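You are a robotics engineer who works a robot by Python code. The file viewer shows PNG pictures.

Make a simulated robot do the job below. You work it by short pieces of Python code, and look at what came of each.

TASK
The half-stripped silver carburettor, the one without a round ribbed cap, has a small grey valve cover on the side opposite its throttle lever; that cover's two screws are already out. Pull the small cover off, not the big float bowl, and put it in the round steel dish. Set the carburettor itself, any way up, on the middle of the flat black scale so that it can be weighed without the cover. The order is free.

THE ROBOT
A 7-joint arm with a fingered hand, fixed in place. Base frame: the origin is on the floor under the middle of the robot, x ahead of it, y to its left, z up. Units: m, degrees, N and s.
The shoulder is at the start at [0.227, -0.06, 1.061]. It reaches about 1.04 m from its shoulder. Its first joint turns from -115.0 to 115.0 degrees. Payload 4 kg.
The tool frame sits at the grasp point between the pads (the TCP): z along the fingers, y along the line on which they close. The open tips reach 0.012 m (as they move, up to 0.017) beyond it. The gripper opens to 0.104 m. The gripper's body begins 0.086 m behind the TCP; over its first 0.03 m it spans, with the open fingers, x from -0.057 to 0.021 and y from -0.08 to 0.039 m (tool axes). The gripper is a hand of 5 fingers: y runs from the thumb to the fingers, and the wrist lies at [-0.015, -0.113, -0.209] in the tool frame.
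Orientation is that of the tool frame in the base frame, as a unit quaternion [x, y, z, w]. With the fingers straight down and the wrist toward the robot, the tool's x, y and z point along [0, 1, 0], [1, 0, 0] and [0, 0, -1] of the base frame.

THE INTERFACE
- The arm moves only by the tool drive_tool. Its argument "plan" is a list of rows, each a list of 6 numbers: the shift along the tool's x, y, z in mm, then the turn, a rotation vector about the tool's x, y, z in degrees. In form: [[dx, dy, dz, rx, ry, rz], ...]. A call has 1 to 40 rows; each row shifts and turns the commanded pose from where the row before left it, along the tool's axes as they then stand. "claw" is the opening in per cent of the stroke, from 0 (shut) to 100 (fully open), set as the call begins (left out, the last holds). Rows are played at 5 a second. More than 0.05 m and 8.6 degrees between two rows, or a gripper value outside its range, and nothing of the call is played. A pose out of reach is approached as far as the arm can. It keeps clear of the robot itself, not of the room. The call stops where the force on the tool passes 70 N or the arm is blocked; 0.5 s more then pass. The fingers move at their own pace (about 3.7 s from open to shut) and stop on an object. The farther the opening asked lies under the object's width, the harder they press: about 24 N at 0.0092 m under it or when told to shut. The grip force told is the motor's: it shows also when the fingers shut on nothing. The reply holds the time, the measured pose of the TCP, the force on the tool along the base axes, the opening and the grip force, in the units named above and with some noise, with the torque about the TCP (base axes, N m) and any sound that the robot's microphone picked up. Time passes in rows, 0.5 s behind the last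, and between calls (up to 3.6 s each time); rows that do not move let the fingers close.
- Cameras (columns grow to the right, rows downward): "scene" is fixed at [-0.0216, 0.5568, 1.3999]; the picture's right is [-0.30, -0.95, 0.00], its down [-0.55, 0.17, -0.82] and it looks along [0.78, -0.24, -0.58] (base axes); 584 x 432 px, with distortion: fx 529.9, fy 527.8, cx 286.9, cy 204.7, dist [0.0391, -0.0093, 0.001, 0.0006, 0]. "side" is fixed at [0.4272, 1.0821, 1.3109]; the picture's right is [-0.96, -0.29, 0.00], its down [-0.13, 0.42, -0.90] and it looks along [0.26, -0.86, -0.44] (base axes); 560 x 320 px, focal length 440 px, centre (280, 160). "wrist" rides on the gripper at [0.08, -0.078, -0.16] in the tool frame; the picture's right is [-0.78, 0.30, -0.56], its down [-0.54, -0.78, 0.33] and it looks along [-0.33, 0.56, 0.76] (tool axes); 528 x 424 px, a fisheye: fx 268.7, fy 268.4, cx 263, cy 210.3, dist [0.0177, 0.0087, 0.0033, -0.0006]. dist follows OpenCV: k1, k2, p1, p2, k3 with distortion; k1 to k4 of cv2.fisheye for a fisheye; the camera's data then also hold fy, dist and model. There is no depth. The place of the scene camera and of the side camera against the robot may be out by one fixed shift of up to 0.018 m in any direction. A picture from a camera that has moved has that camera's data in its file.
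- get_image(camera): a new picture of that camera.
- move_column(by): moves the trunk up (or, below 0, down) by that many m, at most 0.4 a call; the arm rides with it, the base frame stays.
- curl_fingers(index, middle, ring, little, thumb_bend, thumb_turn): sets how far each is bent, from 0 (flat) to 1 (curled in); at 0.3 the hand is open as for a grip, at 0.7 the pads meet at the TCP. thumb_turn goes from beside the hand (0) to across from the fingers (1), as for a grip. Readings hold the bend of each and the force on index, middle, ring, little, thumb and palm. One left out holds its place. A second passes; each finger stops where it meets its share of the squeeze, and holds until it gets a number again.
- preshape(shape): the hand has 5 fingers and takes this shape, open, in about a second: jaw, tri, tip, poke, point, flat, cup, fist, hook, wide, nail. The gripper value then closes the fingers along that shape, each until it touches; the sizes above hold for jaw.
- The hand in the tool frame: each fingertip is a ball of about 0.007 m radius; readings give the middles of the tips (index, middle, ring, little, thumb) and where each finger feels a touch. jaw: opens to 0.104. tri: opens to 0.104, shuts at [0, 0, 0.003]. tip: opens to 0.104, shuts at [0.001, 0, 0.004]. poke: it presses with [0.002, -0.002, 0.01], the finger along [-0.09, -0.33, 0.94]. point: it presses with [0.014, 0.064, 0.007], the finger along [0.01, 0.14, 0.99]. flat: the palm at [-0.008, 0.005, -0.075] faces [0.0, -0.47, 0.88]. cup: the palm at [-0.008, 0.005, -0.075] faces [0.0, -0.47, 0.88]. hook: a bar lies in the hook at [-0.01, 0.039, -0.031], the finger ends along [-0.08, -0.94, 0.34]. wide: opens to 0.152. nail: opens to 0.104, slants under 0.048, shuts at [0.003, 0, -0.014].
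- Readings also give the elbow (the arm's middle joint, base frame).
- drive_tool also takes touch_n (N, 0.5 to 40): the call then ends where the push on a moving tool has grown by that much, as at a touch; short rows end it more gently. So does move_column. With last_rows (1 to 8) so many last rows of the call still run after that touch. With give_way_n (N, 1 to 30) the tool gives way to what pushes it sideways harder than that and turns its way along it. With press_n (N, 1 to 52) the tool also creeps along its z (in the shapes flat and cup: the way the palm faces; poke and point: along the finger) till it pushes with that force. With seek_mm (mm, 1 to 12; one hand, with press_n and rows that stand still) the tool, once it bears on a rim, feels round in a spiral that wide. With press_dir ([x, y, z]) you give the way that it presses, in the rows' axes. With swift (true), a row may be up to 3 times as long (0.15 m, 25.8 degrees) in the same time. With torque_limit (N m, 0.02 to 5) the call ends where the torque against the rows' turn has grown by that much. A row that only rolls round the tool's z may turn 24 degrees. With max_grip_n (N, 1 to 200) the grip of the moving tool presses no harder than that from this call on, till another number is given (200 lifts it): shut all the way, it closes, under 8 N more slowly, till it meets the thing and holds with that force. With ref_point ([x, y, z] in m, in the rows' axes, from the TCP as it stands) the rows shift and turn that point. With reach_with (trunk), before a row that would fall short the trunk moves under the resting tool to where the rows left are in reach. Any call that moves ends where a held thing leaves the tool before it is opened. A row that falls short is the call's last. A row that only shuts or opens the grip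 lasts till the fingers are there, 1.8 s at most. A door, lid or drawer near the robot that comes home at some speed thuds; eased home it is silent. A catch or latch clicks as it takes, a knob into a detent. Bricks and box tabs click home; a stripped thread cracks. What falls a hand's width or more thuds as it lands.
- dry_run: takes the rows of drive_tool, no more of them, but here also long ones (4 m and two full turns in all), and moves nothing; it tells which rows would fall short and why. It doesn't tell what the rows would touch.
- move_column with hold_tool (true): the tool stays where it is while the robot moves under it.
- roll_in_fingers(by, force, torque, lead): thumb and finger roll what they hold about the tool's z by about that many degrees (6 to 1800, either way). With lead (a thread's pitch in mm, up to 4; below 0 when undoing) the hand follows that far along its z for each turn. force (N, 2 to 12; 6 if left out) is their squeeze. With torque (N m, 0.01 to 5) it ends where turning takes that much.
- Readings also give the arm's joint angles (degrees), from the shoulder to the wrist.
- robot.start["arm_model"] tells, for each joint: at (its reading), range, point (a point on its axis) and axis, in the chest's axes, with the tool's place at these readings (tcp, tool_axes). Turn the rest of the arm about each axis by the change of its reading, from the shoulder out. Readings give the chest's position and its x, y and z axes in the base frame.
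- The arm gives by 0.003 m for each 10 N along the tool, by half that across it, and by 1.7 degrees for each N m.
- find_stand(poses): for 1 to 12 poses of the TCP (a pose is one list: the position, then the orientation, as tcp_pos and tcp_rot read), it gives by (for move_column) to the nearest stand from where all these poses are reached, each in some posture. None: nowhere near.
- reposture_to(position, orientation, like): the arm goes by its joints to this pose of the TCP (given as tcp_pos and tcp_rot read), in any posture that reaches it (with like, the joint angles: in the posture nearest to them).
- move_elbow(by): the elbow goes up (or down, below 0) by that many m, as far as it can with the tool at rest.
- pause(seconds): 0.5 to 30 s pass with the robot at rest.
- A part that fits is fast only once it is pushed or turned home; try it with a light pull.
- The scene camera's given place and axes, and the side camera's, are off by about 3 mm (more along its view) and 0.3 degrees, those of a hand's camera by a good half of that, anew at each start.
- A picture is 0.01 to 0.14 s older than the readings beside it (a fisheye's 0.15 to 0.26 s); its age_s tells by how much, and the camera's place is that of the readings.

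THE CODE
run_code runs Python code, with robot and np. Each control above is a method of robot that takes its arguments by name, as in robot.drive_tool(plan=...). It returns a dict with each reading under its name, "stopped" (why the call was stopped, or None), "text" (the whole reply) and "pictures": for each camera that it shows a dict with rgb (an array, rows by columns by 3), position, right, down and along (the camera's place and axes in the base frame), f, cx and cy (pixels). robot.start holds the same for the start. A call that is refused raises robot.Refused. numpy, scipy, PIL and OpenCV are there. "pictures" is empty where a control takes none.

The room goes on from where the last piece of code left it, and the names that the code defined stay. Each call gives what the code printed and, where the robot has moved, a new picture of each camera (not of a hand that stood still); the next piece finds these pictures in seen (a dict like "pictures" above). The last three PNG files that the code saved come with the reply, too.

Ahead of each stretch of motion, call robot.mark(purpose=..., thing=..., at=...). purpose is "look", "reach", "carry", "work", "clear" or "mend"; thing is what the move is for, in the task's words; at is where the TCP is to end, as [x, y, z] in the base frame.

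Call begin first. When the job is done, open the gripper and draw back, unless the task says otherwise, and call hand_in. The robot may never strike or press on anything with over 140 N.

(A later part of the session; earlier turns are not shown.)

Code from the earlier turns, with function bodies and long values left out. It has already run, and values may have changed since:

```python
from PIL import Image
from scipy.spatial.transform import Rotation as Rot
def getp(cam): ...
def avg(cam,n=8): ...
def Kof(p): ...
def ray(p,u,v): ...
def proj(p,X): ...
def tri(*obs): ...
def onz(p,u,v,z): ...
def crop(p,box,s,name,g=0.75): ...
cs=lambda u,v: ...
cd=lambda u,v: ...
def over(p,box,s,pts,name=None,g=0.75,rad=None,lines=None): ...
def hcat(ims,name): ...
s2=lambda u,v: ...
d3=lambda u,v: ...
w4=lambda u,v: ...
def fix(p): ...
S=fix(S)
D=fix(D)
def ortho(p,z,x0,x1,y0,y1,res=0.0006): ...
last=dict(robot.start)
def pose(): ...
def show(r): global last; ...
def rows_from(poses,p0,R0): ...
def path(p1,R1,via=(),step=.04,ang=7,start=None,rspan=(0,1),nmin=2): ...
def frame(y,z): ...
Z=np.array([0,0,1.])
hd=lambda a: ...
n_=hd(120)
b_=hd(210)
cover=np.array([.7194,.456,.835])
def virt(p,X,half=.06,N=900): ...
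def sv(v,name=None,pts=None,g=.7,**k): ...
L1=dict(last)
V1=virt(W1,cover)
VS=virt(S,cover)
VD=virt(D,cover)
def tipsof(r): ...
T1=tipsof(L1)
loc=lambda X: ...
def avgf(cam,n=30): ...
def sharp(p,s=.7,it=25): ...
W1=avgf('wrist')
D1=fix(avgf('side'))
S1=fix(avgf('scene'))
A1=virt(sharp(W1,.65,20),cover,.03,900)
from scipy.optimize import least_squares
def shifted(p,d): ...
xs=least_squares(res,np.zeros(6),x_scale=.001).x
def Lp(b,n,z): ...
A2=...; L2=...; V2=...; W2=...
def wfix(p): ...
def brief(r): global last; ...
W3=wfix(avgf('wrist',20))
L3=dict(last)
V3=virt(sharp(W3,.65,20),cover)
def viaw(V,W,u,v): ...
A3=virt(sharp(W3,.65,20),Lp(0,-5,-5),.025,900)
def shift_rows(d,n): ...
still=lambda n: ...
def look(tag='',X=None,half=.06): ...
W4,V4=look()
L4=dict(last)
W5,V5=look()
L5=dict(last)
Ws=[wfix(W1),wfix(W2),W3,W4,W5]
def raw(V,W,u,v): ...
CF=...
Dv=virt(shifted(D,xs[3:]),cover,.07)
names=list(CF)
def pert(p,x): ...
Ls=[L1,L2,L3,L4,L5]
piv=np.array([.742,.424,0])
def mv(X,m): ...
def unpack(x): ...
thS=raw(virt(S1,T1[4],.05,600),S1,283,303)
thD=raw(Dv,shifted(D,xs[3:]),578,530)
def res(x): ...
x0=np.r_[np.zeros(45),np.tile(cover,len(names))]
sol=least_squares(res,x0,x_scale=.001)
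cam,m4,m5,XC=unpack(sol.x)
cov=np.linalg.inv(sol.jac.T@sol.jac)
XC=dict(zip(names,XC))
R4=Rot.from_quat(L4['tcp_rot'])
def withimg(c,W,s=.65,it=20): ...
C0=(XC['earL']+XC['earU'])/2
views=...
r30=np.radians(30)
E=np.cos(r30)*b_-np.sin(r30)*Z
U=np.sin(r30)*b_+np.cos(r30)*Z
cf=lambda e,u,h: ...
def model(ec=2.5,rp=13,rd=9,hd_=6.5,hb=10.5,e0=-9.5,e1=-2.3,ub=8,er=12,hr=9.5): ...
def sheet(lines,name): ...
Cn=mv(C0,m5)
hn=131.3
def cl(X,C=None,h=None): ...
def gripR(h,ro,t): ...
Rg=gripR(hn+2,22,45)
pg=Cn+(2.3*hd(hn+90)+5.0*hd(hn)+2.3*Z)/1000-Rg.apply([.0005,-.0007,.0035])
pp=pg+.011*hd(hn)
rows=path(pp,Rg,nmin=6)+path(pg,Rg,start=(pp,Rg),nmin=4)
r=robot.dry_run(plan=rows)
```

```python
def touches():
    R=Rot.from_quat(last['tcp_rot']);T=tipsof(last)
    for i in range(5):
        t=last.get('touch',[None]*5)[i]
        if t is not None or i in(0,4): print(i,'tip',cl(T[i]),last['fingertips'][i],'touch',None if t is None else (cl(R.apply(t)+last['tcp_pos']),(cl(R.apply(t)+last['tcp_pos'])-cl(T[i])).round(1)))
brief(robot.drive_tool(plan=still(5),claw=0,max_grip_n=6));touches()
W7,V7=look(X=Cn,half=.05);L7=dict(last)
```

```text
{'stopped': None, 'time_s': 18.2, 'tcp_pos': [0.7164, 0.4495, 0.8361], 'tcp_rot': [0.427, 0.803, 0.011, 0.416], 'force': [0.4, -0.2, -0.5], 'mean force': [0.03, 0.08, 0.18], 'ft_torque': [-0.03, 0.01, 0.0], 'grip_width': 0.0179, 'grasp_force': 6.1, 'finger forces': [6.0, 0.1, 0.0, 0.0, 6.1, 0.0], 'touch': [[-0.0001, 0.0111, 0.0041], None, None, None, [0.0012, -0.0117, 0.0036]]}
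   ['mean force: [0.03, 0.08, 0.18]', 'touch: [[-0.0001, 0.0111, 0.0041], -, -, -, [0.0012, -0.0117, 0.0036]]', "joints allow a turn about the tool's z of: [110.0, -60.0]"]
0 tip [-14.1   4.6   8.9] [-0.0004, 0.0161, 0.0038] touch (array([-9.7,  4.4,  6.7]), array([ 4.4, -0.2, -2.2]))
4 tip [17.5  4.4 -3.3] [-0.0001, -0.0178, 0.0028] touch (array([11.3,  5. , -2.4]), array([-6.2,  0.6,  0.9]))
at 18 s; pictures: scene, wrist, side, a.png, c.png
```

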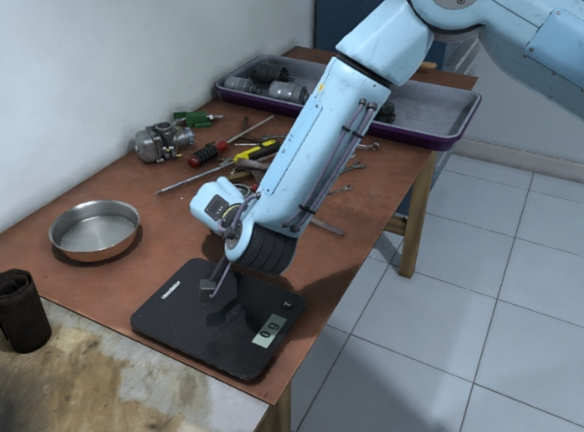

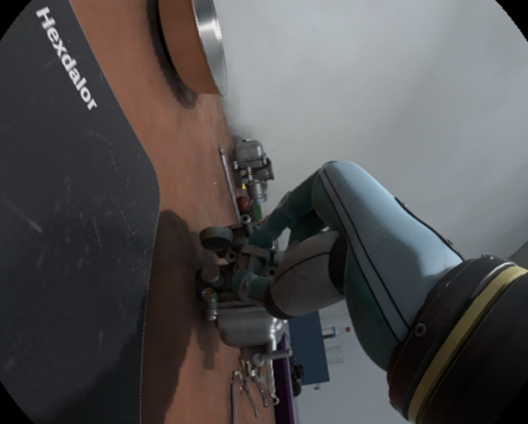

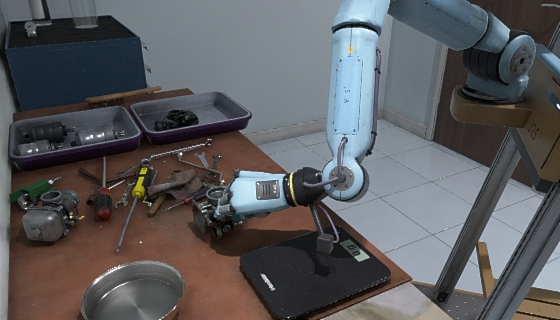

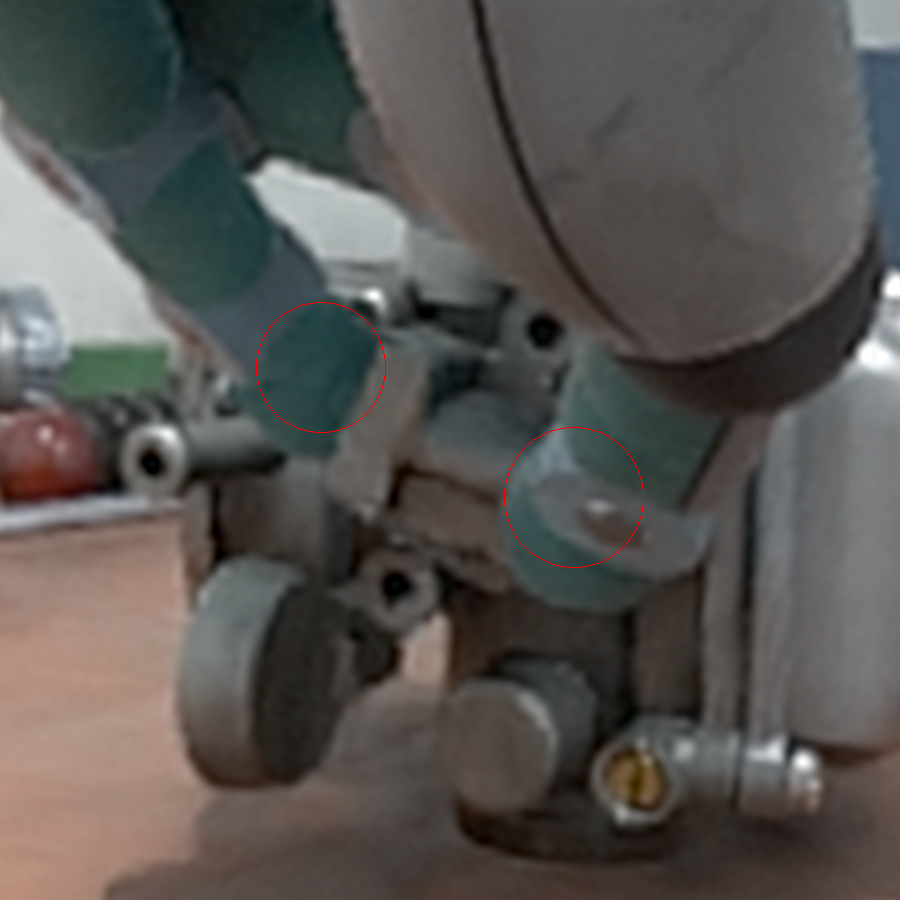

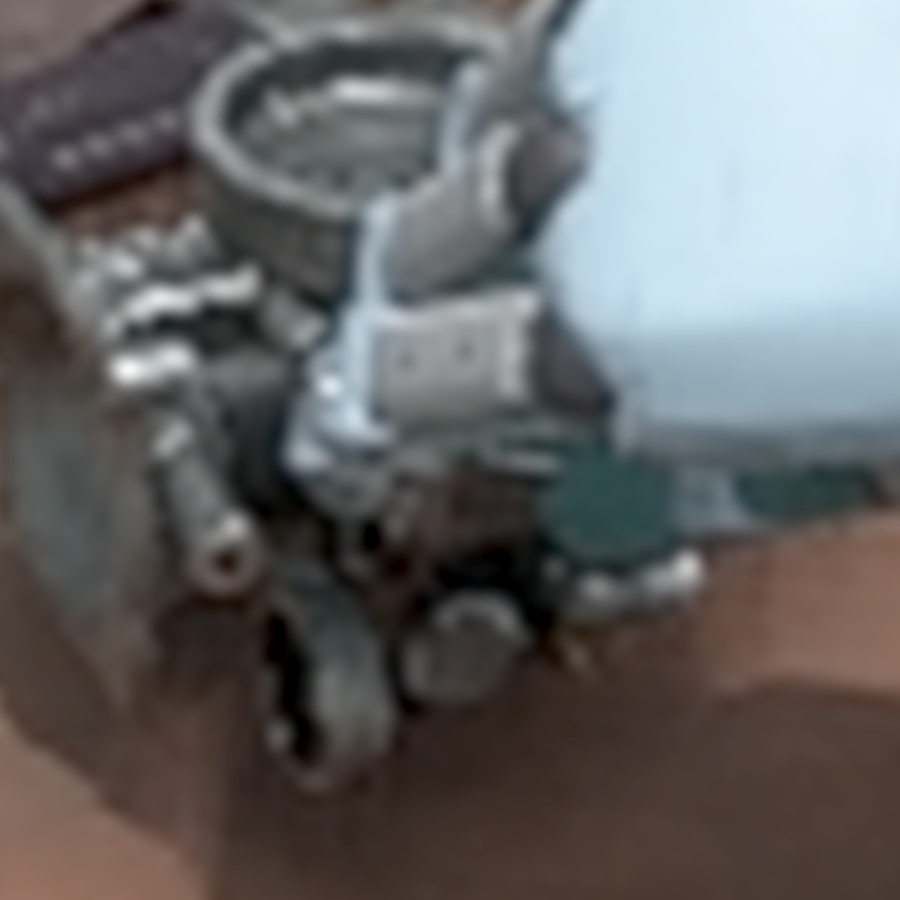

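```python
robot.mark(purpose='work',thing='small grey valve cover',at=[float(x) for x in pose()[0]+.010*hd(hn)])
brief(robot.drive_tool(plan=still(1)+shift_rows(.010*hd(hn),5),claw=0,max_grip_n=10));touches()
W8,V8=look(X=Cn,half=.05);L8=dict(last)
```

```text
{'stopped': None, 'time_s': 19.7, 'tcp_pos': [0.7091, 0.4574, 0.8363], 'tcp_rot': [0.427, 0.803, 0.011, 0.416], 'force': [-0.4, 0.1, -0.9], 'ft_torque': [-0.01, -0.01, 0.0], 'grip_width': 0.0159, 'grasp_force': 9.9, 'finger forces': [8.9, 0.1, 0.1, 0.1, 9.1, 0.0], 'touch': [[-0.0005, 0.0104, 0.0052], None, None, None, [0.0001, -0.0112, 0.0029]]}
   ['touch: [[-0.0005, 0.0104, 0.0052], -, -, -, [0.0001, -0.0112, 0.0029]]', "joints allow a turn about the tool's z of: [110.0, -220.0]", 'heard: pop']
0 tip [-13.9  15.3   9.1] [-0.0004, 0.0161, 0.0038] touch (array([-9. , 14.1,  6.2]), array([ 4.9, -1.2, -2.9]))
4 tip [16.  16.2 -3.2] [0.0011, -0.0162, 0.0027] touch (array([11.6, 15.5, -0.8]), array([-4.4, -0.7,  2.4]))
at 20 s; pictures: scene, wrist, side, a.png, c.png
```

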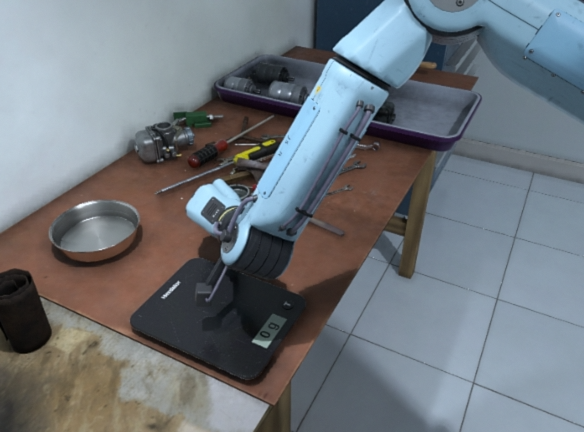

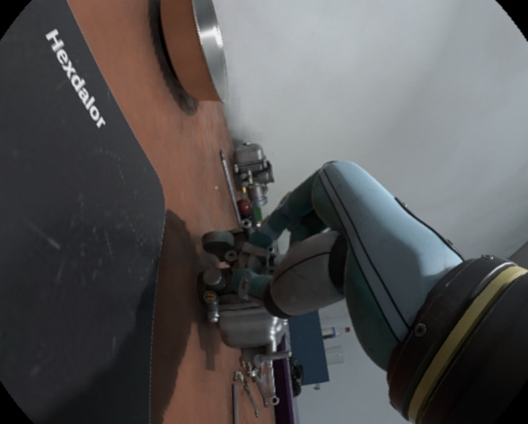

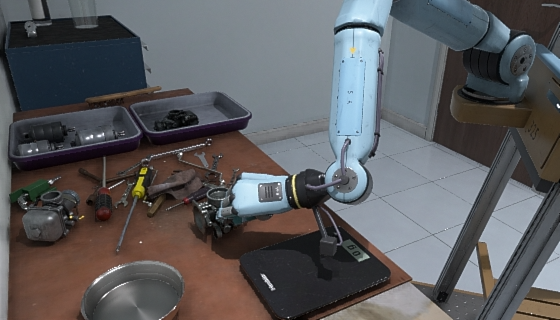

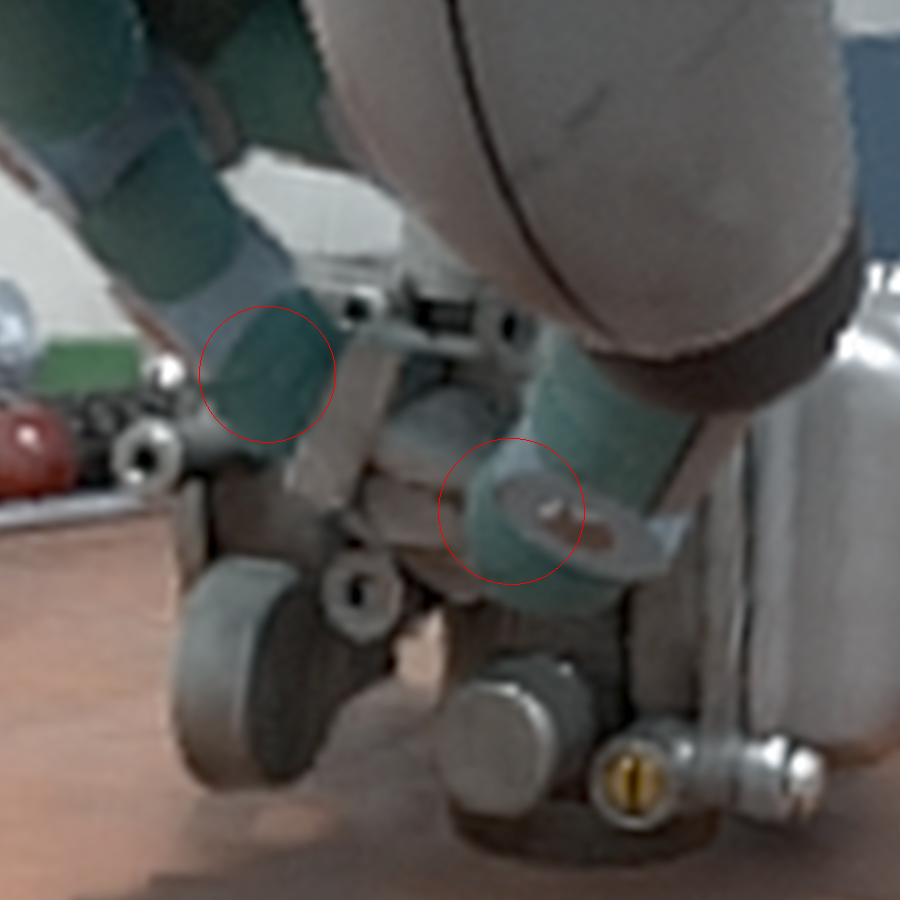

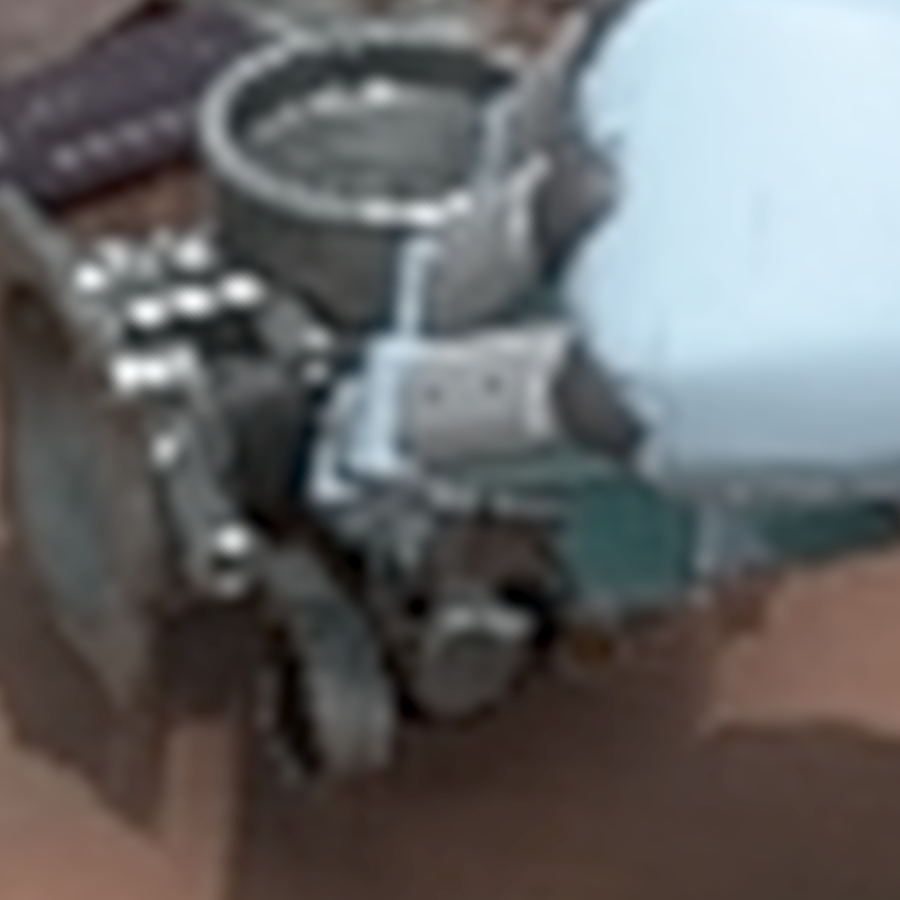

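```python
Sx=dict(cam['S'],rgb=S['rgb']);Dx=dict(cam['D'],rgb=D['rgb']);W1x=dict(cam[0],rgb=W1['rgb'])
rimS=[(98,468),(120,428),(190,401),(250,407),(280,440),(260,472),(185,504),(130,501)]
rimD=[(245,905),(275,840),(350,795),(430,784),(510,800),(553,860),(535,912),(495,950)]
def rr(x):
    o=[]
    for c,pts,s in((Sx,rimS,2),(Dx,rimD,3)):
        for u,v in pts:o.append(np.linalg.norm(onz(c,u/s-.5,v/s-.5,x[2])[:2]-x[:2])-x[3])
    return o
q=least_squares(rr,[.78,.67,.82,.075]);dish=q.x;print(dish,np.round(q.fun,4))
print('floor star',tri((Dx,410/3-.5,922/3-.5),(W1x,192,62)))
print('speck',tri((Dx,422/3-.5,726/3-.5),(W1x,226,179)))
print('corner',tri((Sx,549/2-.5,809/2-.5),(Dx,1236/3-.5,838/3-.5)))
circ=lambda c,r,z:[[c[0]+r*np.cos(a),c[1]+r*np.sin(a),z] for a in np.linspace(0,2*np.pi,60)]
Ln=[circ(dish,dish[3],dish[2]),circ(dish,.066,.782)]
hcat([over(Sx,(40,190,150,275),5,None,lines=Ln),over(Dx,(70,245,195,320),5,None,lines=Ln),over(W1x,(135,0,260,140),5,None,lines=Ln)],'a.png')
```

```text
[0.7797 0.6695 0.8214 0.0768] [-0.0015  0.0015  0.0003 -0.0029  0.0005  0.0004  0.0008 -0.0002 -0.0034
  0.003   0.0036 -0.0018 -0.002   0.0005  0.001   0.0001]
floor star (array([0.7848, 0.6619, 0.7861]), [0.0021, 0.0021])
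speck (array([0.8795, 0.5035, 0.777 ]), [0.0, 0.0])
corner (array([0.3676, 0.4601, 0.7766]), [0.0006, 0.0006])
at 20 s; pictures: a.png
```

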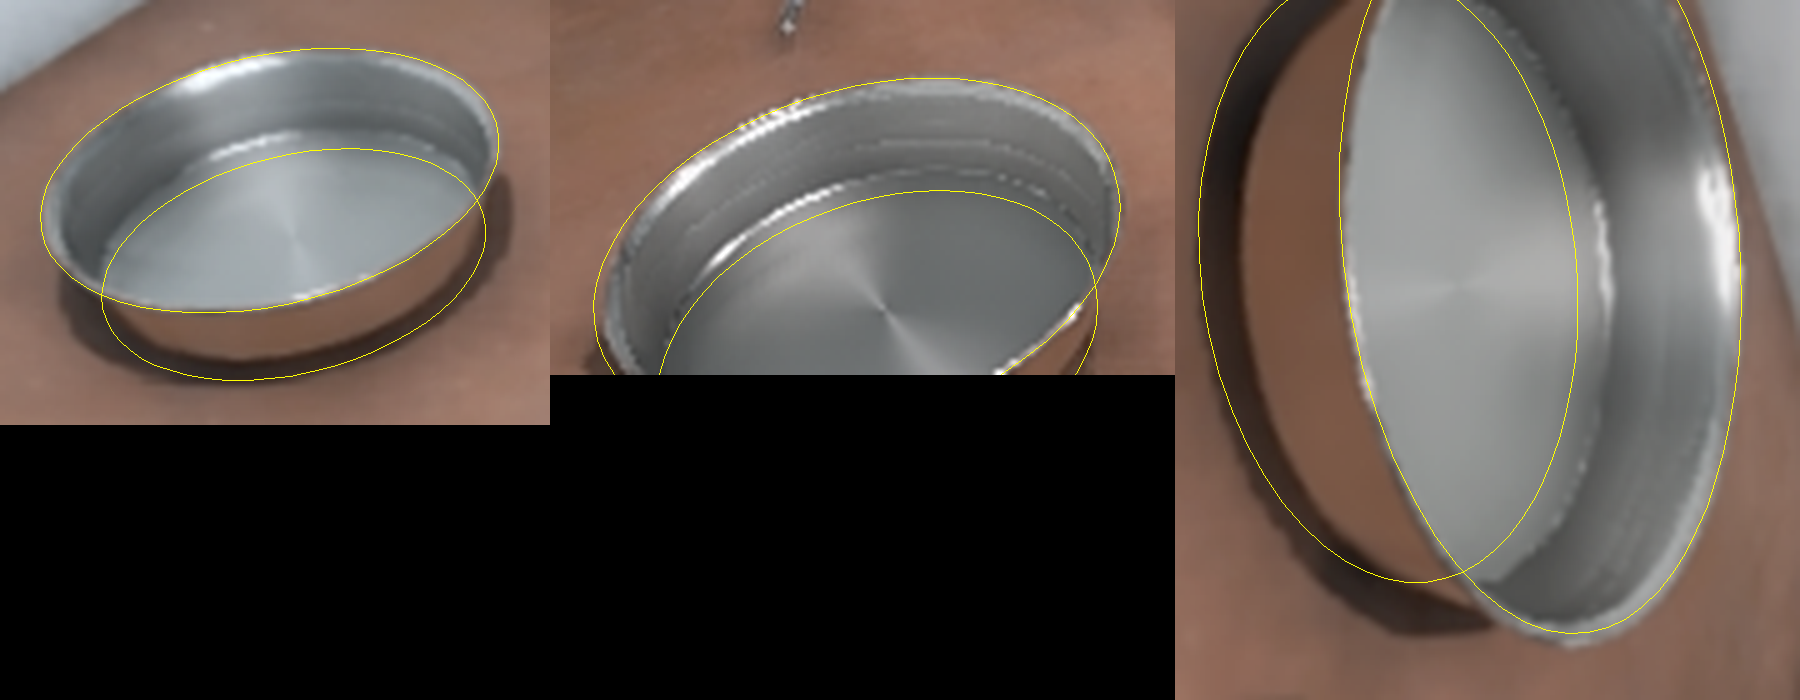

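```python
print(tri((Sx,98.5,238.1),(Dx,136.3,306.5),(W1x,190.9,56.5)))
p0,R0=pose()
p1=p0+.020*hd(hn)+.004*Z+.002*hd(hn+90)
Rd=frame(hd(55),-Z); pd_=np.array([.779,.664,.835])
rows=rows_from([(p0+(p1-p0)*f,R0) for f in(.2,.55,1)],p0,R0)+path(pd_,Rd,via=[p1+.03*hd(hn)+.06*Z,pd_+.10*Z],start=(p1,R0),step=.03,ang=6,rspan=(.05,.9))
r=robot.dry_run(plan=rows);print(len(rows),r['text'])
if 'every row is in reach' in r['text']:
    robot.mark(purpose='carry',thing='small grey valve cover',at=[.779,.664,.81])
    brief(robot.drive_tool(plan=rows))
    W9,V9=look(X=pose()[0]-.015*Z,half=.06);L9=dict(last)
```

```text
(array([0.7793, 0.6673, 0.7902]), [0.0018, 0.0005, 0.0013])
16 every row is in reach
fingertips at the last pose, as now bent (base frame): [[0.786, 0.676, 0.832], [0.783, 0.657, 0.894], [0.795, 0.645, 0.901], [0.804, 0.637, 0.907], [0.768, 0.651, 0.833]]
{'stopped': None, 'time_s': 23.4, 'tcp_pos': [0.7788, 0.6629, 0.8333], 'tcp_rot': [0.299, 0.954, 0.002, -0.001], 'force': [0.1, 0.5, 0.5], 'ft_torque': [0.0, 0.03, -0.01], 'grip_width': 0.0164, 'grasp_force': 10.3, 'finger forces': [9.7, 0.0, 0.0, 0.0, 9.7, 0.0], 'touch': [[0.0003, 0.011, 0.0043], None, None, None, [0.0009, -0.0108, 0.0028]]}
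   ['touch: [[0.0003, 0.011, 0.0043], -, -, -, [0.0009, -0.0108, 0.0028]]', "joints allow a turn about the tool's z of: [30.0, -10.0]"]
at 23 s; pictures: scene, wrist, side, a.png, c.png
```

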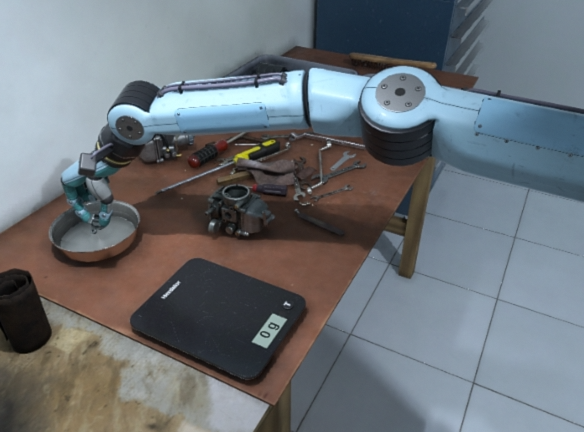

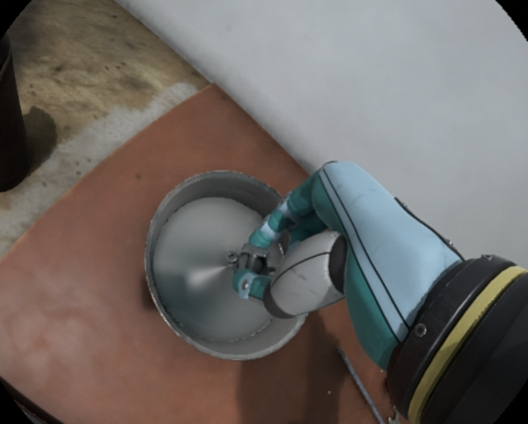

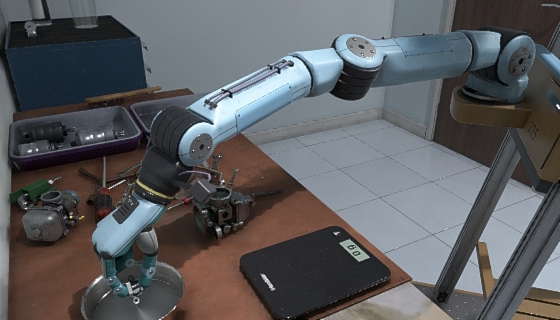

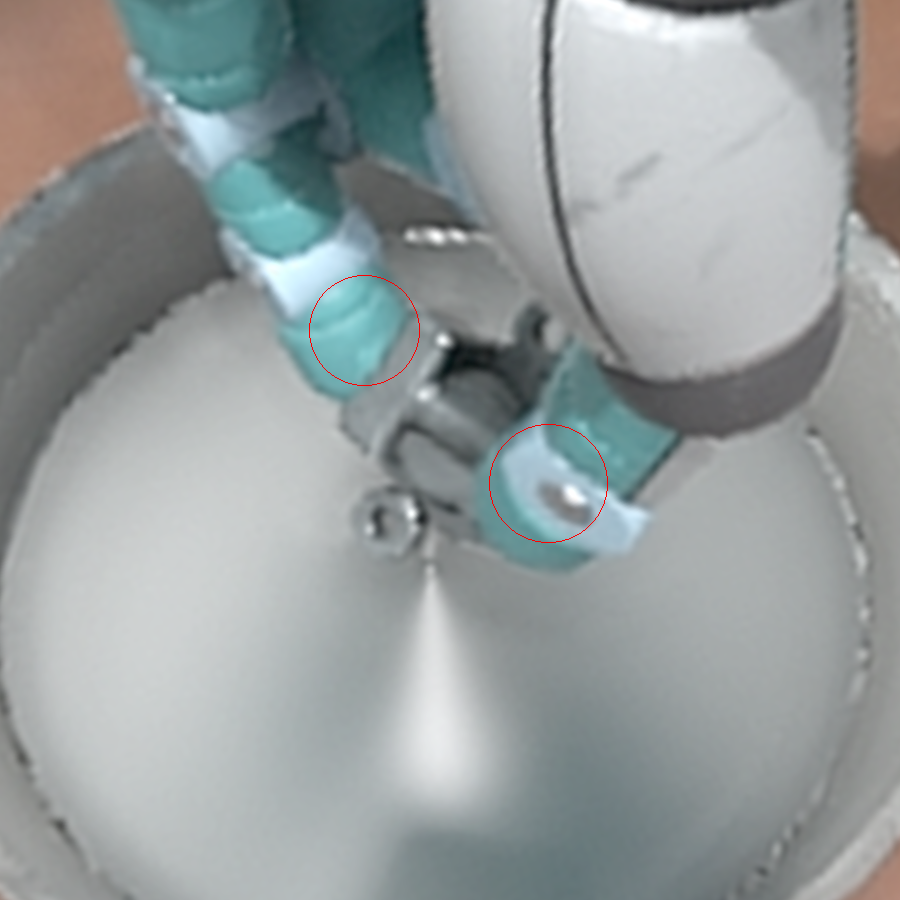

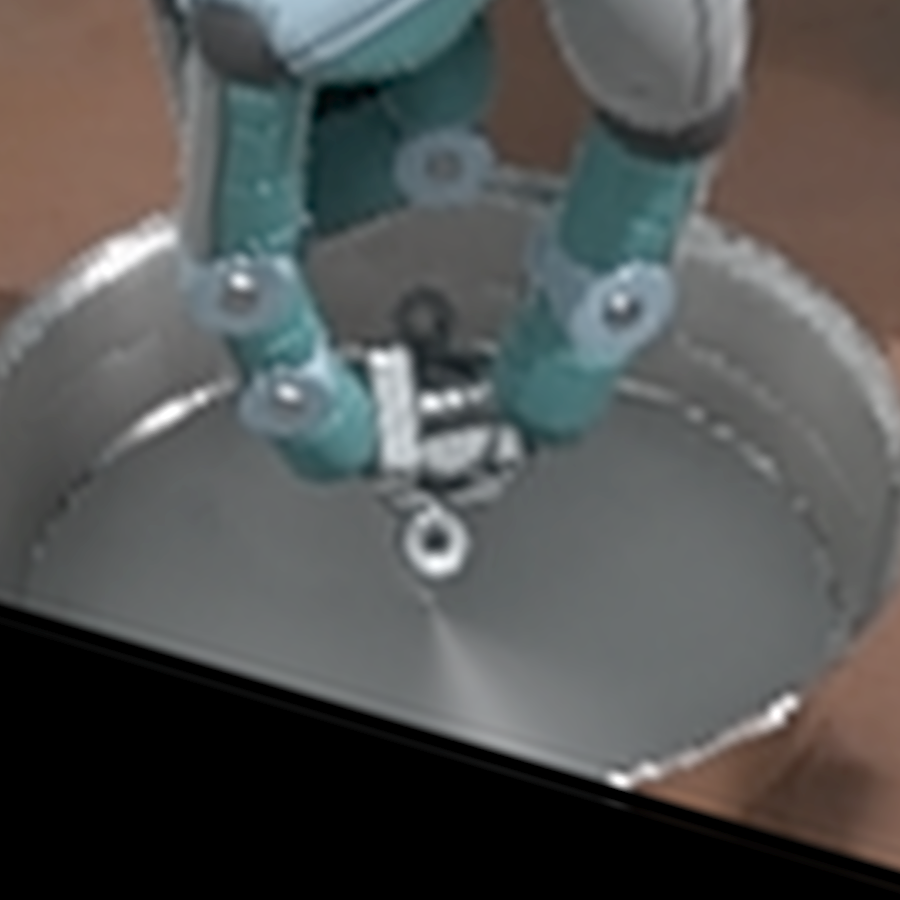

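```python
print(tri((Sx,98.5,238.1),(Dx,136.3,306.5),(W1x,190.9,56.5),(V9,430,560)))
rows=shift_rows(-.029*Z,7)
r=robot.dry_run(plan=rows);print(r['text'])
if 'every row is in reach' in r['text']:
    brief(robot.drive_tool(plan=rows,touch_n=2))
    W10,V10=look(X=pose()[0]-.015*Z,half=.06)
    S10=shifted(fix(avgf('scene',20)),sol.x[33:36]);D10=shifted(fix(avgf('side',20)),sol.x[36:39])
    cb=np.array([.743,.423,.84])
    VS10=virt(sharp(S10,.7,8),cb,.075,800);VD10=virt(sharp(D10,.4,2),cb,.075,800)
    hcat([sv(VS10),sv(VD10)],'b.png')
```

```text
(array([0.7785, 0.6669, 0.7903]), [0.0019, 0.0011, 0.0013, 0.0018])
every row is in reach
fingertips at the last pose, as now bent (base frame): [[0.786, 0.676, 0.803], [0.783, 0.657, 0.865], [0.795, 0.645, 0.872], [0.804, 0.637, 0.878], [0.768, 0.65, 0.804]]
{'stopped': "stopped in row 6: the force on the tool changed by as much as was asked; the commanded pose now lies on the row's line, as far along as the tool got", 'time_s': 25.0, 'tcp_pos': [0.7777, 0.6636, 0.8213], 'tcp_rot': [0.299, 0.954, 0.002, 0.0], 'force': [-0.2, -0.1, 0.4], 'ft_torque': [0.03, -0.05, 0.03], 'grip_width': 0.0164, 'grasp_force': 10.1, 'finger forces': [10.1, 0.1, 0.0, 0.1, 9.6, 0.0], 'touch': [[0.0003, 0.0116, 0.0036], None, None, None, [0.0003, -0.0116, 0.0035]]}
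   ['touch: [[0.0003, 0.0116, 0.0036], -, -, -, [0.0003, -0.0116, 0.0035]]', "joints allow a turn about the tool's z of: [30.0, -10.0]", "stopped in row 6: the force on the tool changed by as much as was asked; the commanded pose now lies on the row's line, as far along as the tool got"]
at 25 s; pictures: scene, wrist, side, a.png, c.png, b.png
```

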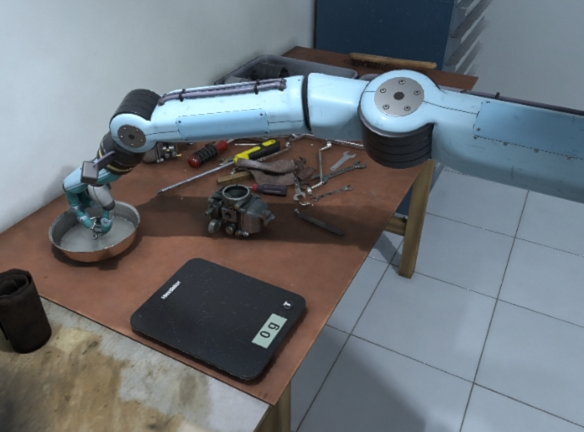

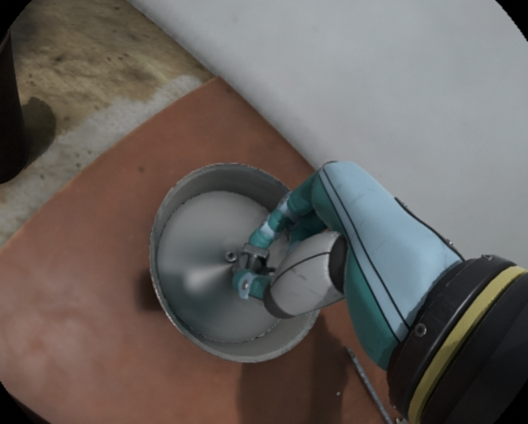

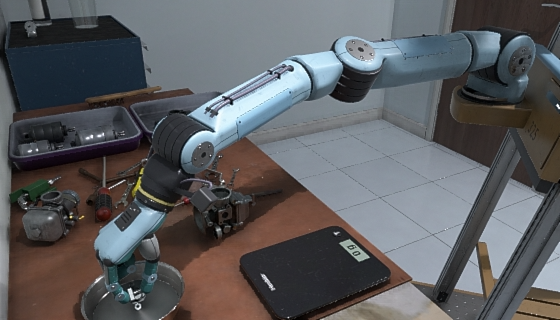

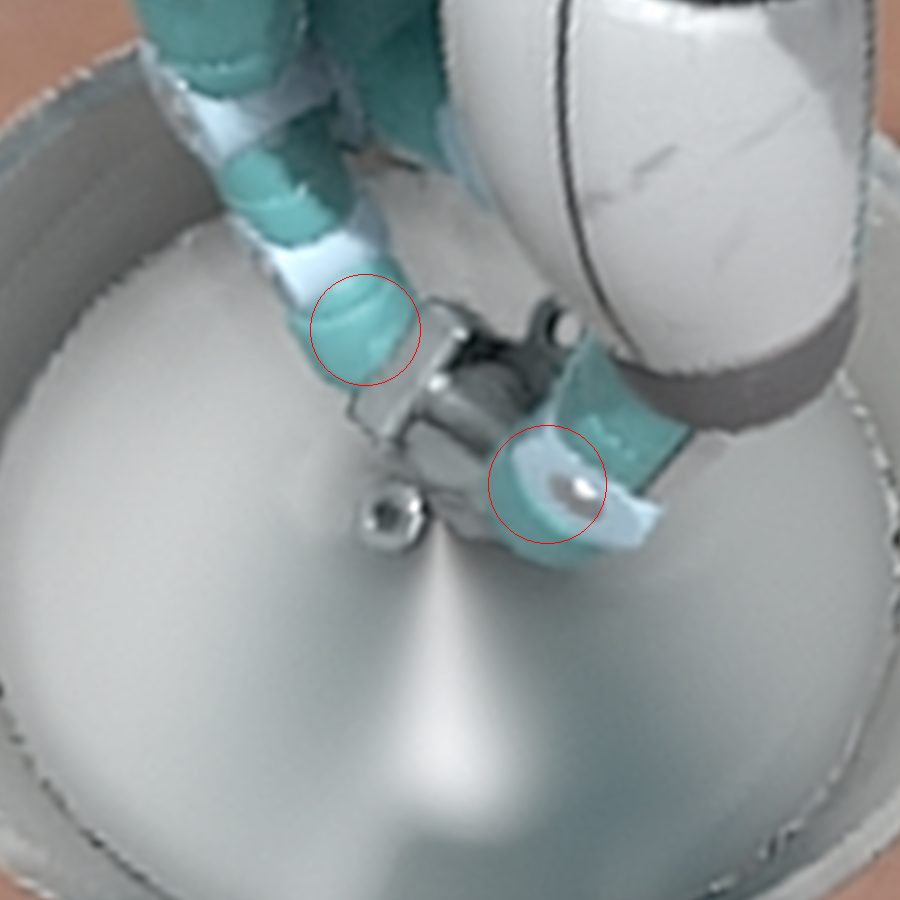

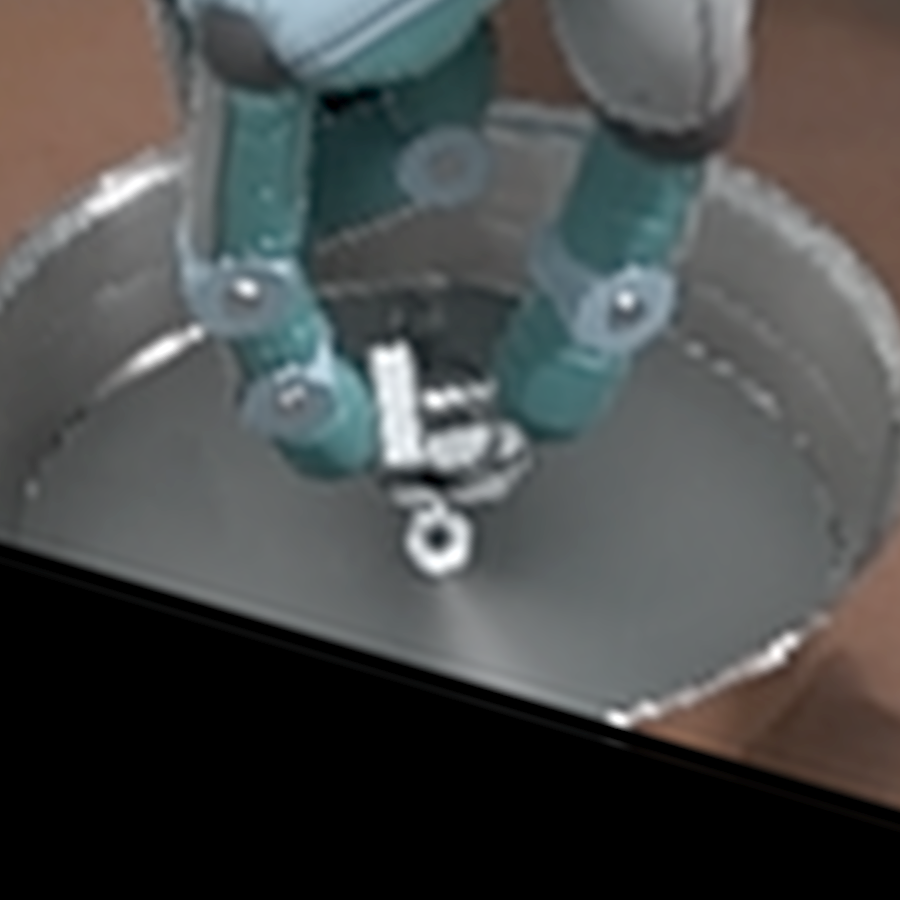

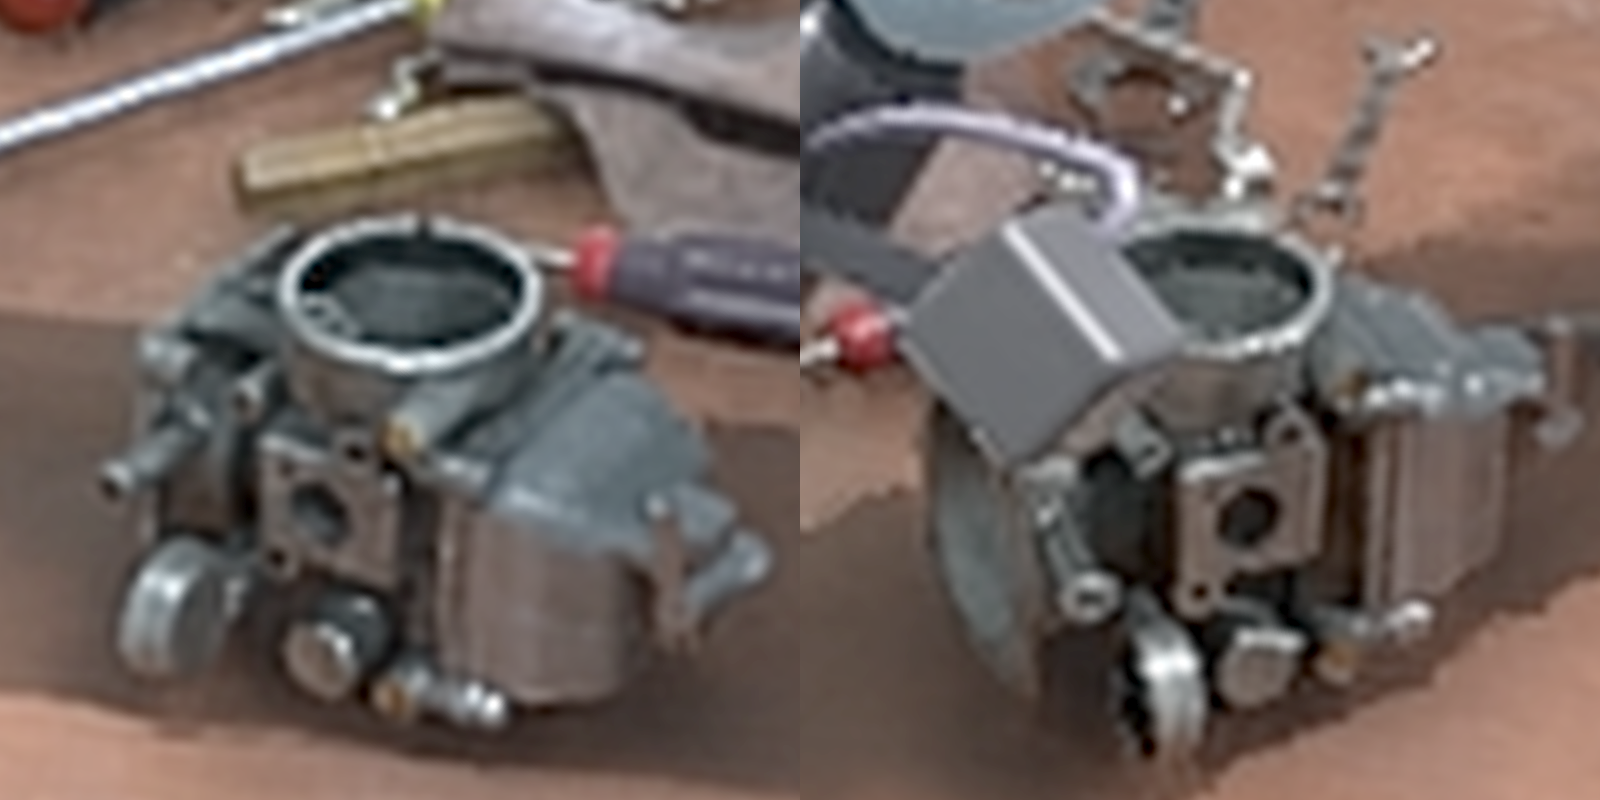

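```python
Vd=virt(shifted(fix(avgf('side',4)),xs[3:]),pose()[0]-.015*Z,.07)
print('ear',tri((V10,392,516),(Vd,440,540)),'star',tri((V10,440,512),(Vd,420,535)))
Vs=virt(sharp(S10,.7,8),pose()[0]-.02*Z,.06,800);sv(Vs,'a.png',[pose()[0],[.7785,.667,.790]])
print(last['joint angles'])
```

```text
ear (array([0.7732, 0.671 , 0.7948]), [0.0003, 0.0003]) star (array([0.7809, 0.6656, 0.7867]), [0.0014, 0.0014])
[-39.5, 85.2, 59.8, 28.9, -69.1, 43.6, 13.5]
at 25 s; pictures: a.png
```

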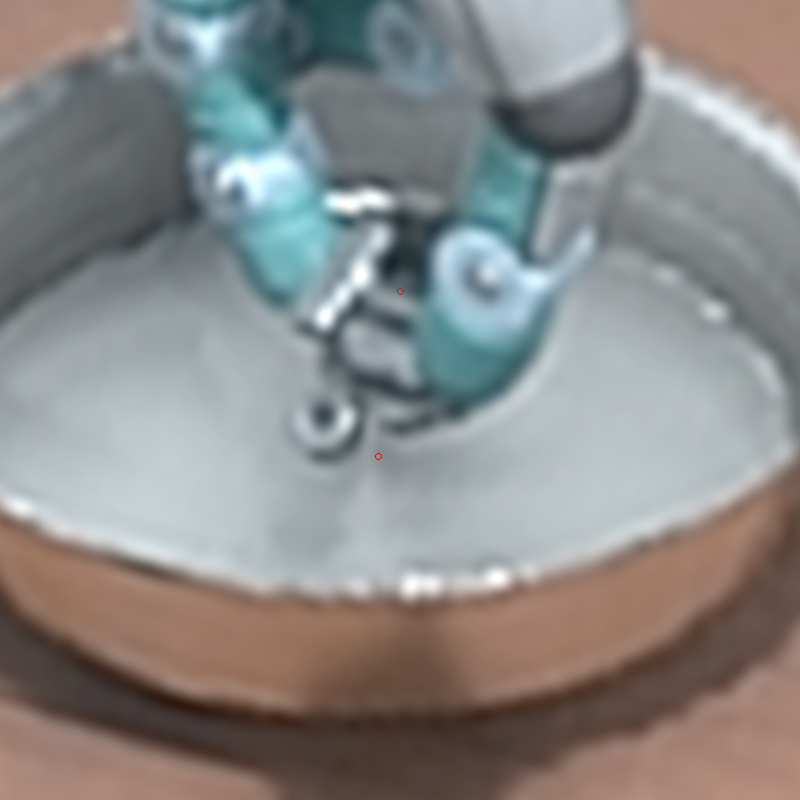

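```python
bore=onz(VS10,410,288,.8635);print(bore,tri((VS10,410,288),(VD10,402,285)))
Rb=frame(hd(122),-Z); pb=bore+.06*Z
p0,R0=pose(); p1=p0-.002*Z
rows=path(pb,Rb,via=[p1+.15*Z,pb+.04*Z],start=(p1,R0),step=.04,ang=7.5,rspan=(.2,1))
r=robot.dry_run(plan=shift_rows(-.002*Z,1)+rows+path(bore-.005*Z,Rb,start=(pb,Rb)));print(len(rows),r['text'])
if 'every row is in reach' in r['text']:
    robot.mark(purpose='clear',thing='small grey valve cover',at=[float(x) for x in p1])
    brief(robot.drive_tool(plan=shift_rows(-.002*Z,1)+still(3),claw=36))
    robot.mark(purpose='reach',thing='half-stripped silver carburettor',at=[float(x) for x in bore-.005*Z])
    brief(robot.drive_tool(plan=rows,claw=66))
    print(last['joint angles'])
    W11,V11=look(X=bore-.02*Z,half=.075);L11=dict(last)
```

```text
[0.7452 0.4207 0.8635] (array([0.7437, 0.4211, 0.8641]), [0.0004, 0.0004])
14 every row is in reach
fingertips at the last pose, as now bent (base frame): [[0.737, 0.433, 0.856], [0.753, 0.423, 0.918], [0.769, 0.43, 0.925], [0.78, 0.435, 0.931], [0.754, 0.406, 0.857]]
{'stopped': None, 'time_s': 26.3, 'tcp_pos': [0.7758, 0.6634, 0.8184], 'tcp_rot': [0.299, 0.954, 0.002, 0.0], 'force': [-0.9, 0.7, 0.1], 'mean force': [0.45, -0.23, 0.52], 'ft_torque': [-0.01, 0.02, 0.02], 'grip_width': 0.0353, 'grasp_force': 0.1, 'finger forces': [0.1, 0.0, 0.1, 0.0, 0.0, 0.0]}
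   ['mean force: [0.45, -0.23, 0.52]', "joints allow a turn about the tool's z of: [30.0, -10.0]"]
{'stopped': None, 'time_s': 29.7, 'tcp_pos': [0.7443, 0.4196, 0.9244], 'tcp_rot': [-0.275, 0.961, 0.003, -0.002], 'force': [-0.3, -0.3, -0.6], 'ft_torque': [0.02, -0.01, 0.0], 'grip_width': 0.0715, 'grasp_force': 0.1, 'finger forces': [0.0, 0.1, 0.1, 0.0, 0.1, 0.0]}
   ["joints allow a turn about the tool's z of: [220.0, -50.0]"]
[-1.9, 81.4, 87.3, 67.1, -49.7, 69.5, -58.6]
at 30 s; pictures: scene, wrist, side, a.png, c.png
```

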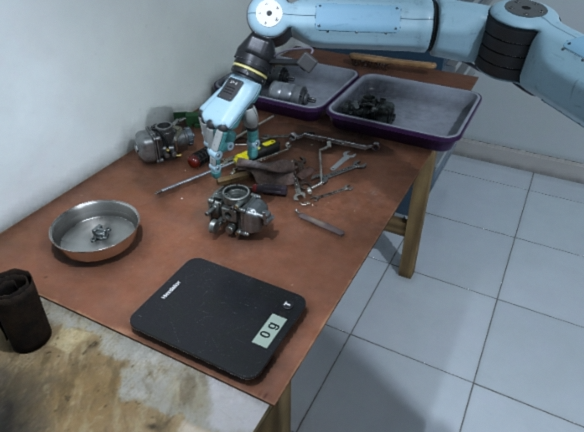

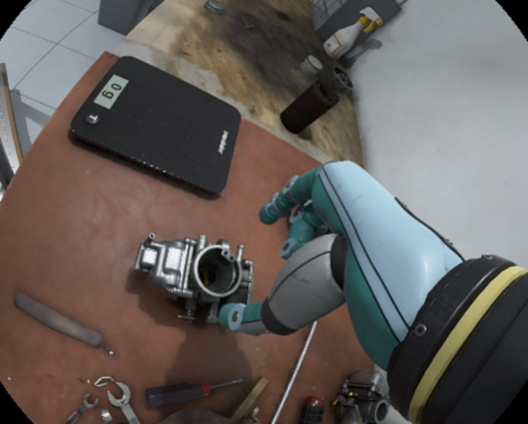

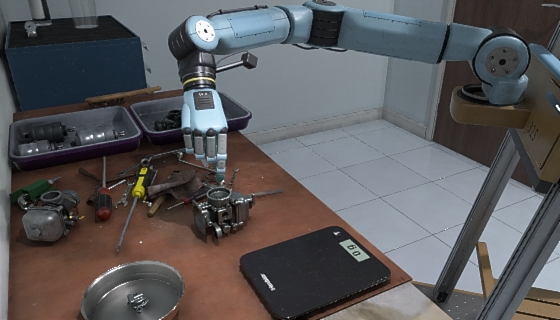

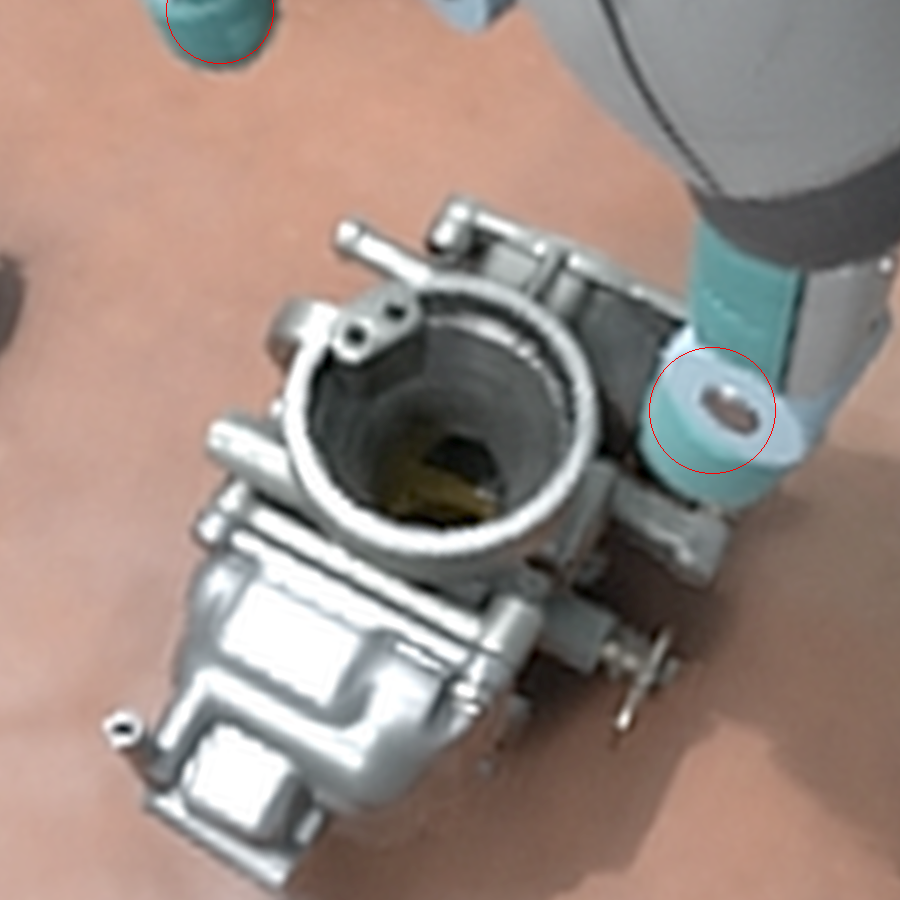

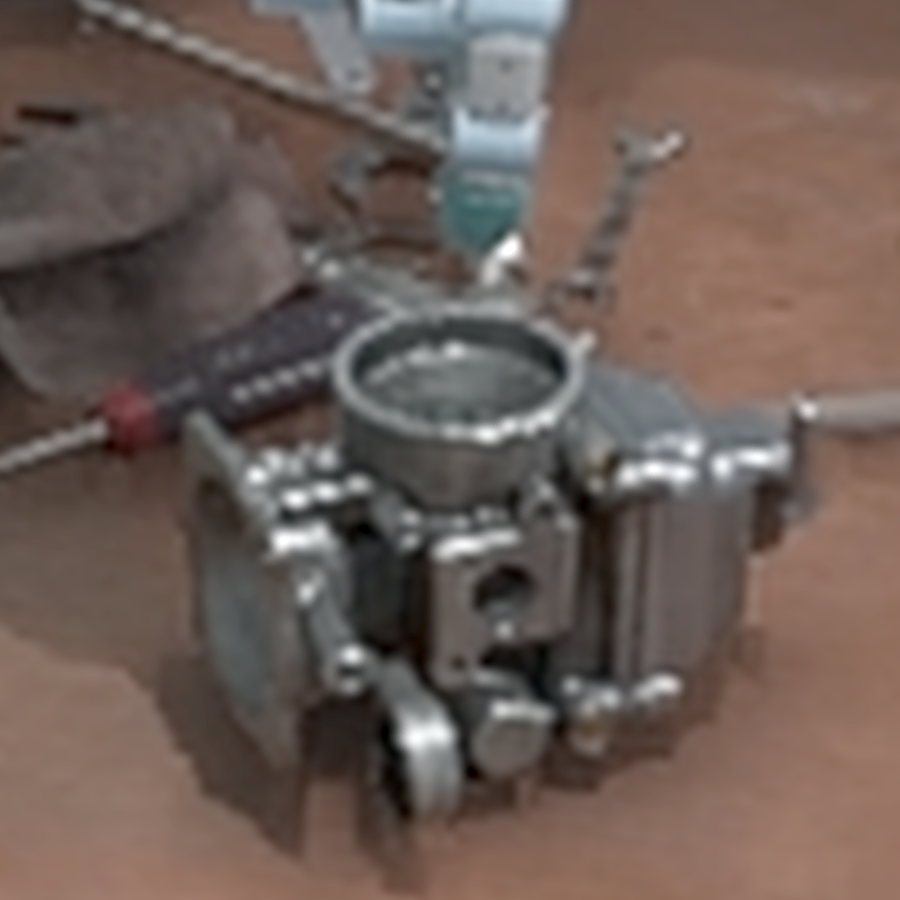

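```python
Vd=virt(shifted(fix(avgf('side',4)),sol.x[36:39]),bore-.02*Z,.075*7/6)
print('bore',tri((V11,442,415),(VS10,410,288),(VD10,402,285)),onz(V11,442,415,.8635))
sv(virt(dict(W11),bore-.02*Z+.02*hd(302),.045),'a.png',g=.9)
print('T',tri((W11,91.5,118.5),(Sx,574/2-.5,609/2-.5),(Dx,1011/3-.5,701/3-.5)))
print('logo',tri((W11,223,142),(Sx,342/2-.5,580/2-.5),(Dx,804/3-.5,846/3-.5),(W1x,43.5,226)))
hcat([ortho(c,.7995,.38,.68,.35,.65,.0005) for c in(W11,Sx,Dx)],'b.png')
r=robot.preshape(shape='tri');brief(r);print(r['fingertips'])
```

```text
bore (array([0.7442, 0.4196, 0.8629]), [0.0016, 0.0016, 0.0001]) [0.7432 0.4177 0.8635]
T (array([0.513 , 0.3954, 0.7978]), [0.0016, 0.002, 0.001])
logo (array([0.5995, 0.5605, 0.7964]), [0.0013, 0.002, 0.0013, 0.0012])
{'stopped': None, 'time_s': 30.6, 'tcp_pos': [0.7444, 0.4195, 0.9242], 'tcp_rot': [-0.276, 0.961, 0.001, -0.003], 'force': [-1.1, -0.6, -0.1], 'ft_torque': [-0.02, 0.01, 0.0], 'grip_width': 0.0915, 'grasp_force': 0.1, 'finger forces': [0.1, 0.0, 0.1, 0.0, 0.1, 0.1]}
[[0.0081, 0.0567, 0.0027], [-0.0093, 0.0521, 0.0035], [-0.0256, -0.0071, -0.0555], [-0.0369, -0.0087, -0.0634], [0.0003, -0.0591, 0.0013]]
at 31 s; pictures: scene, wrist, side, a.png, b.png
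```

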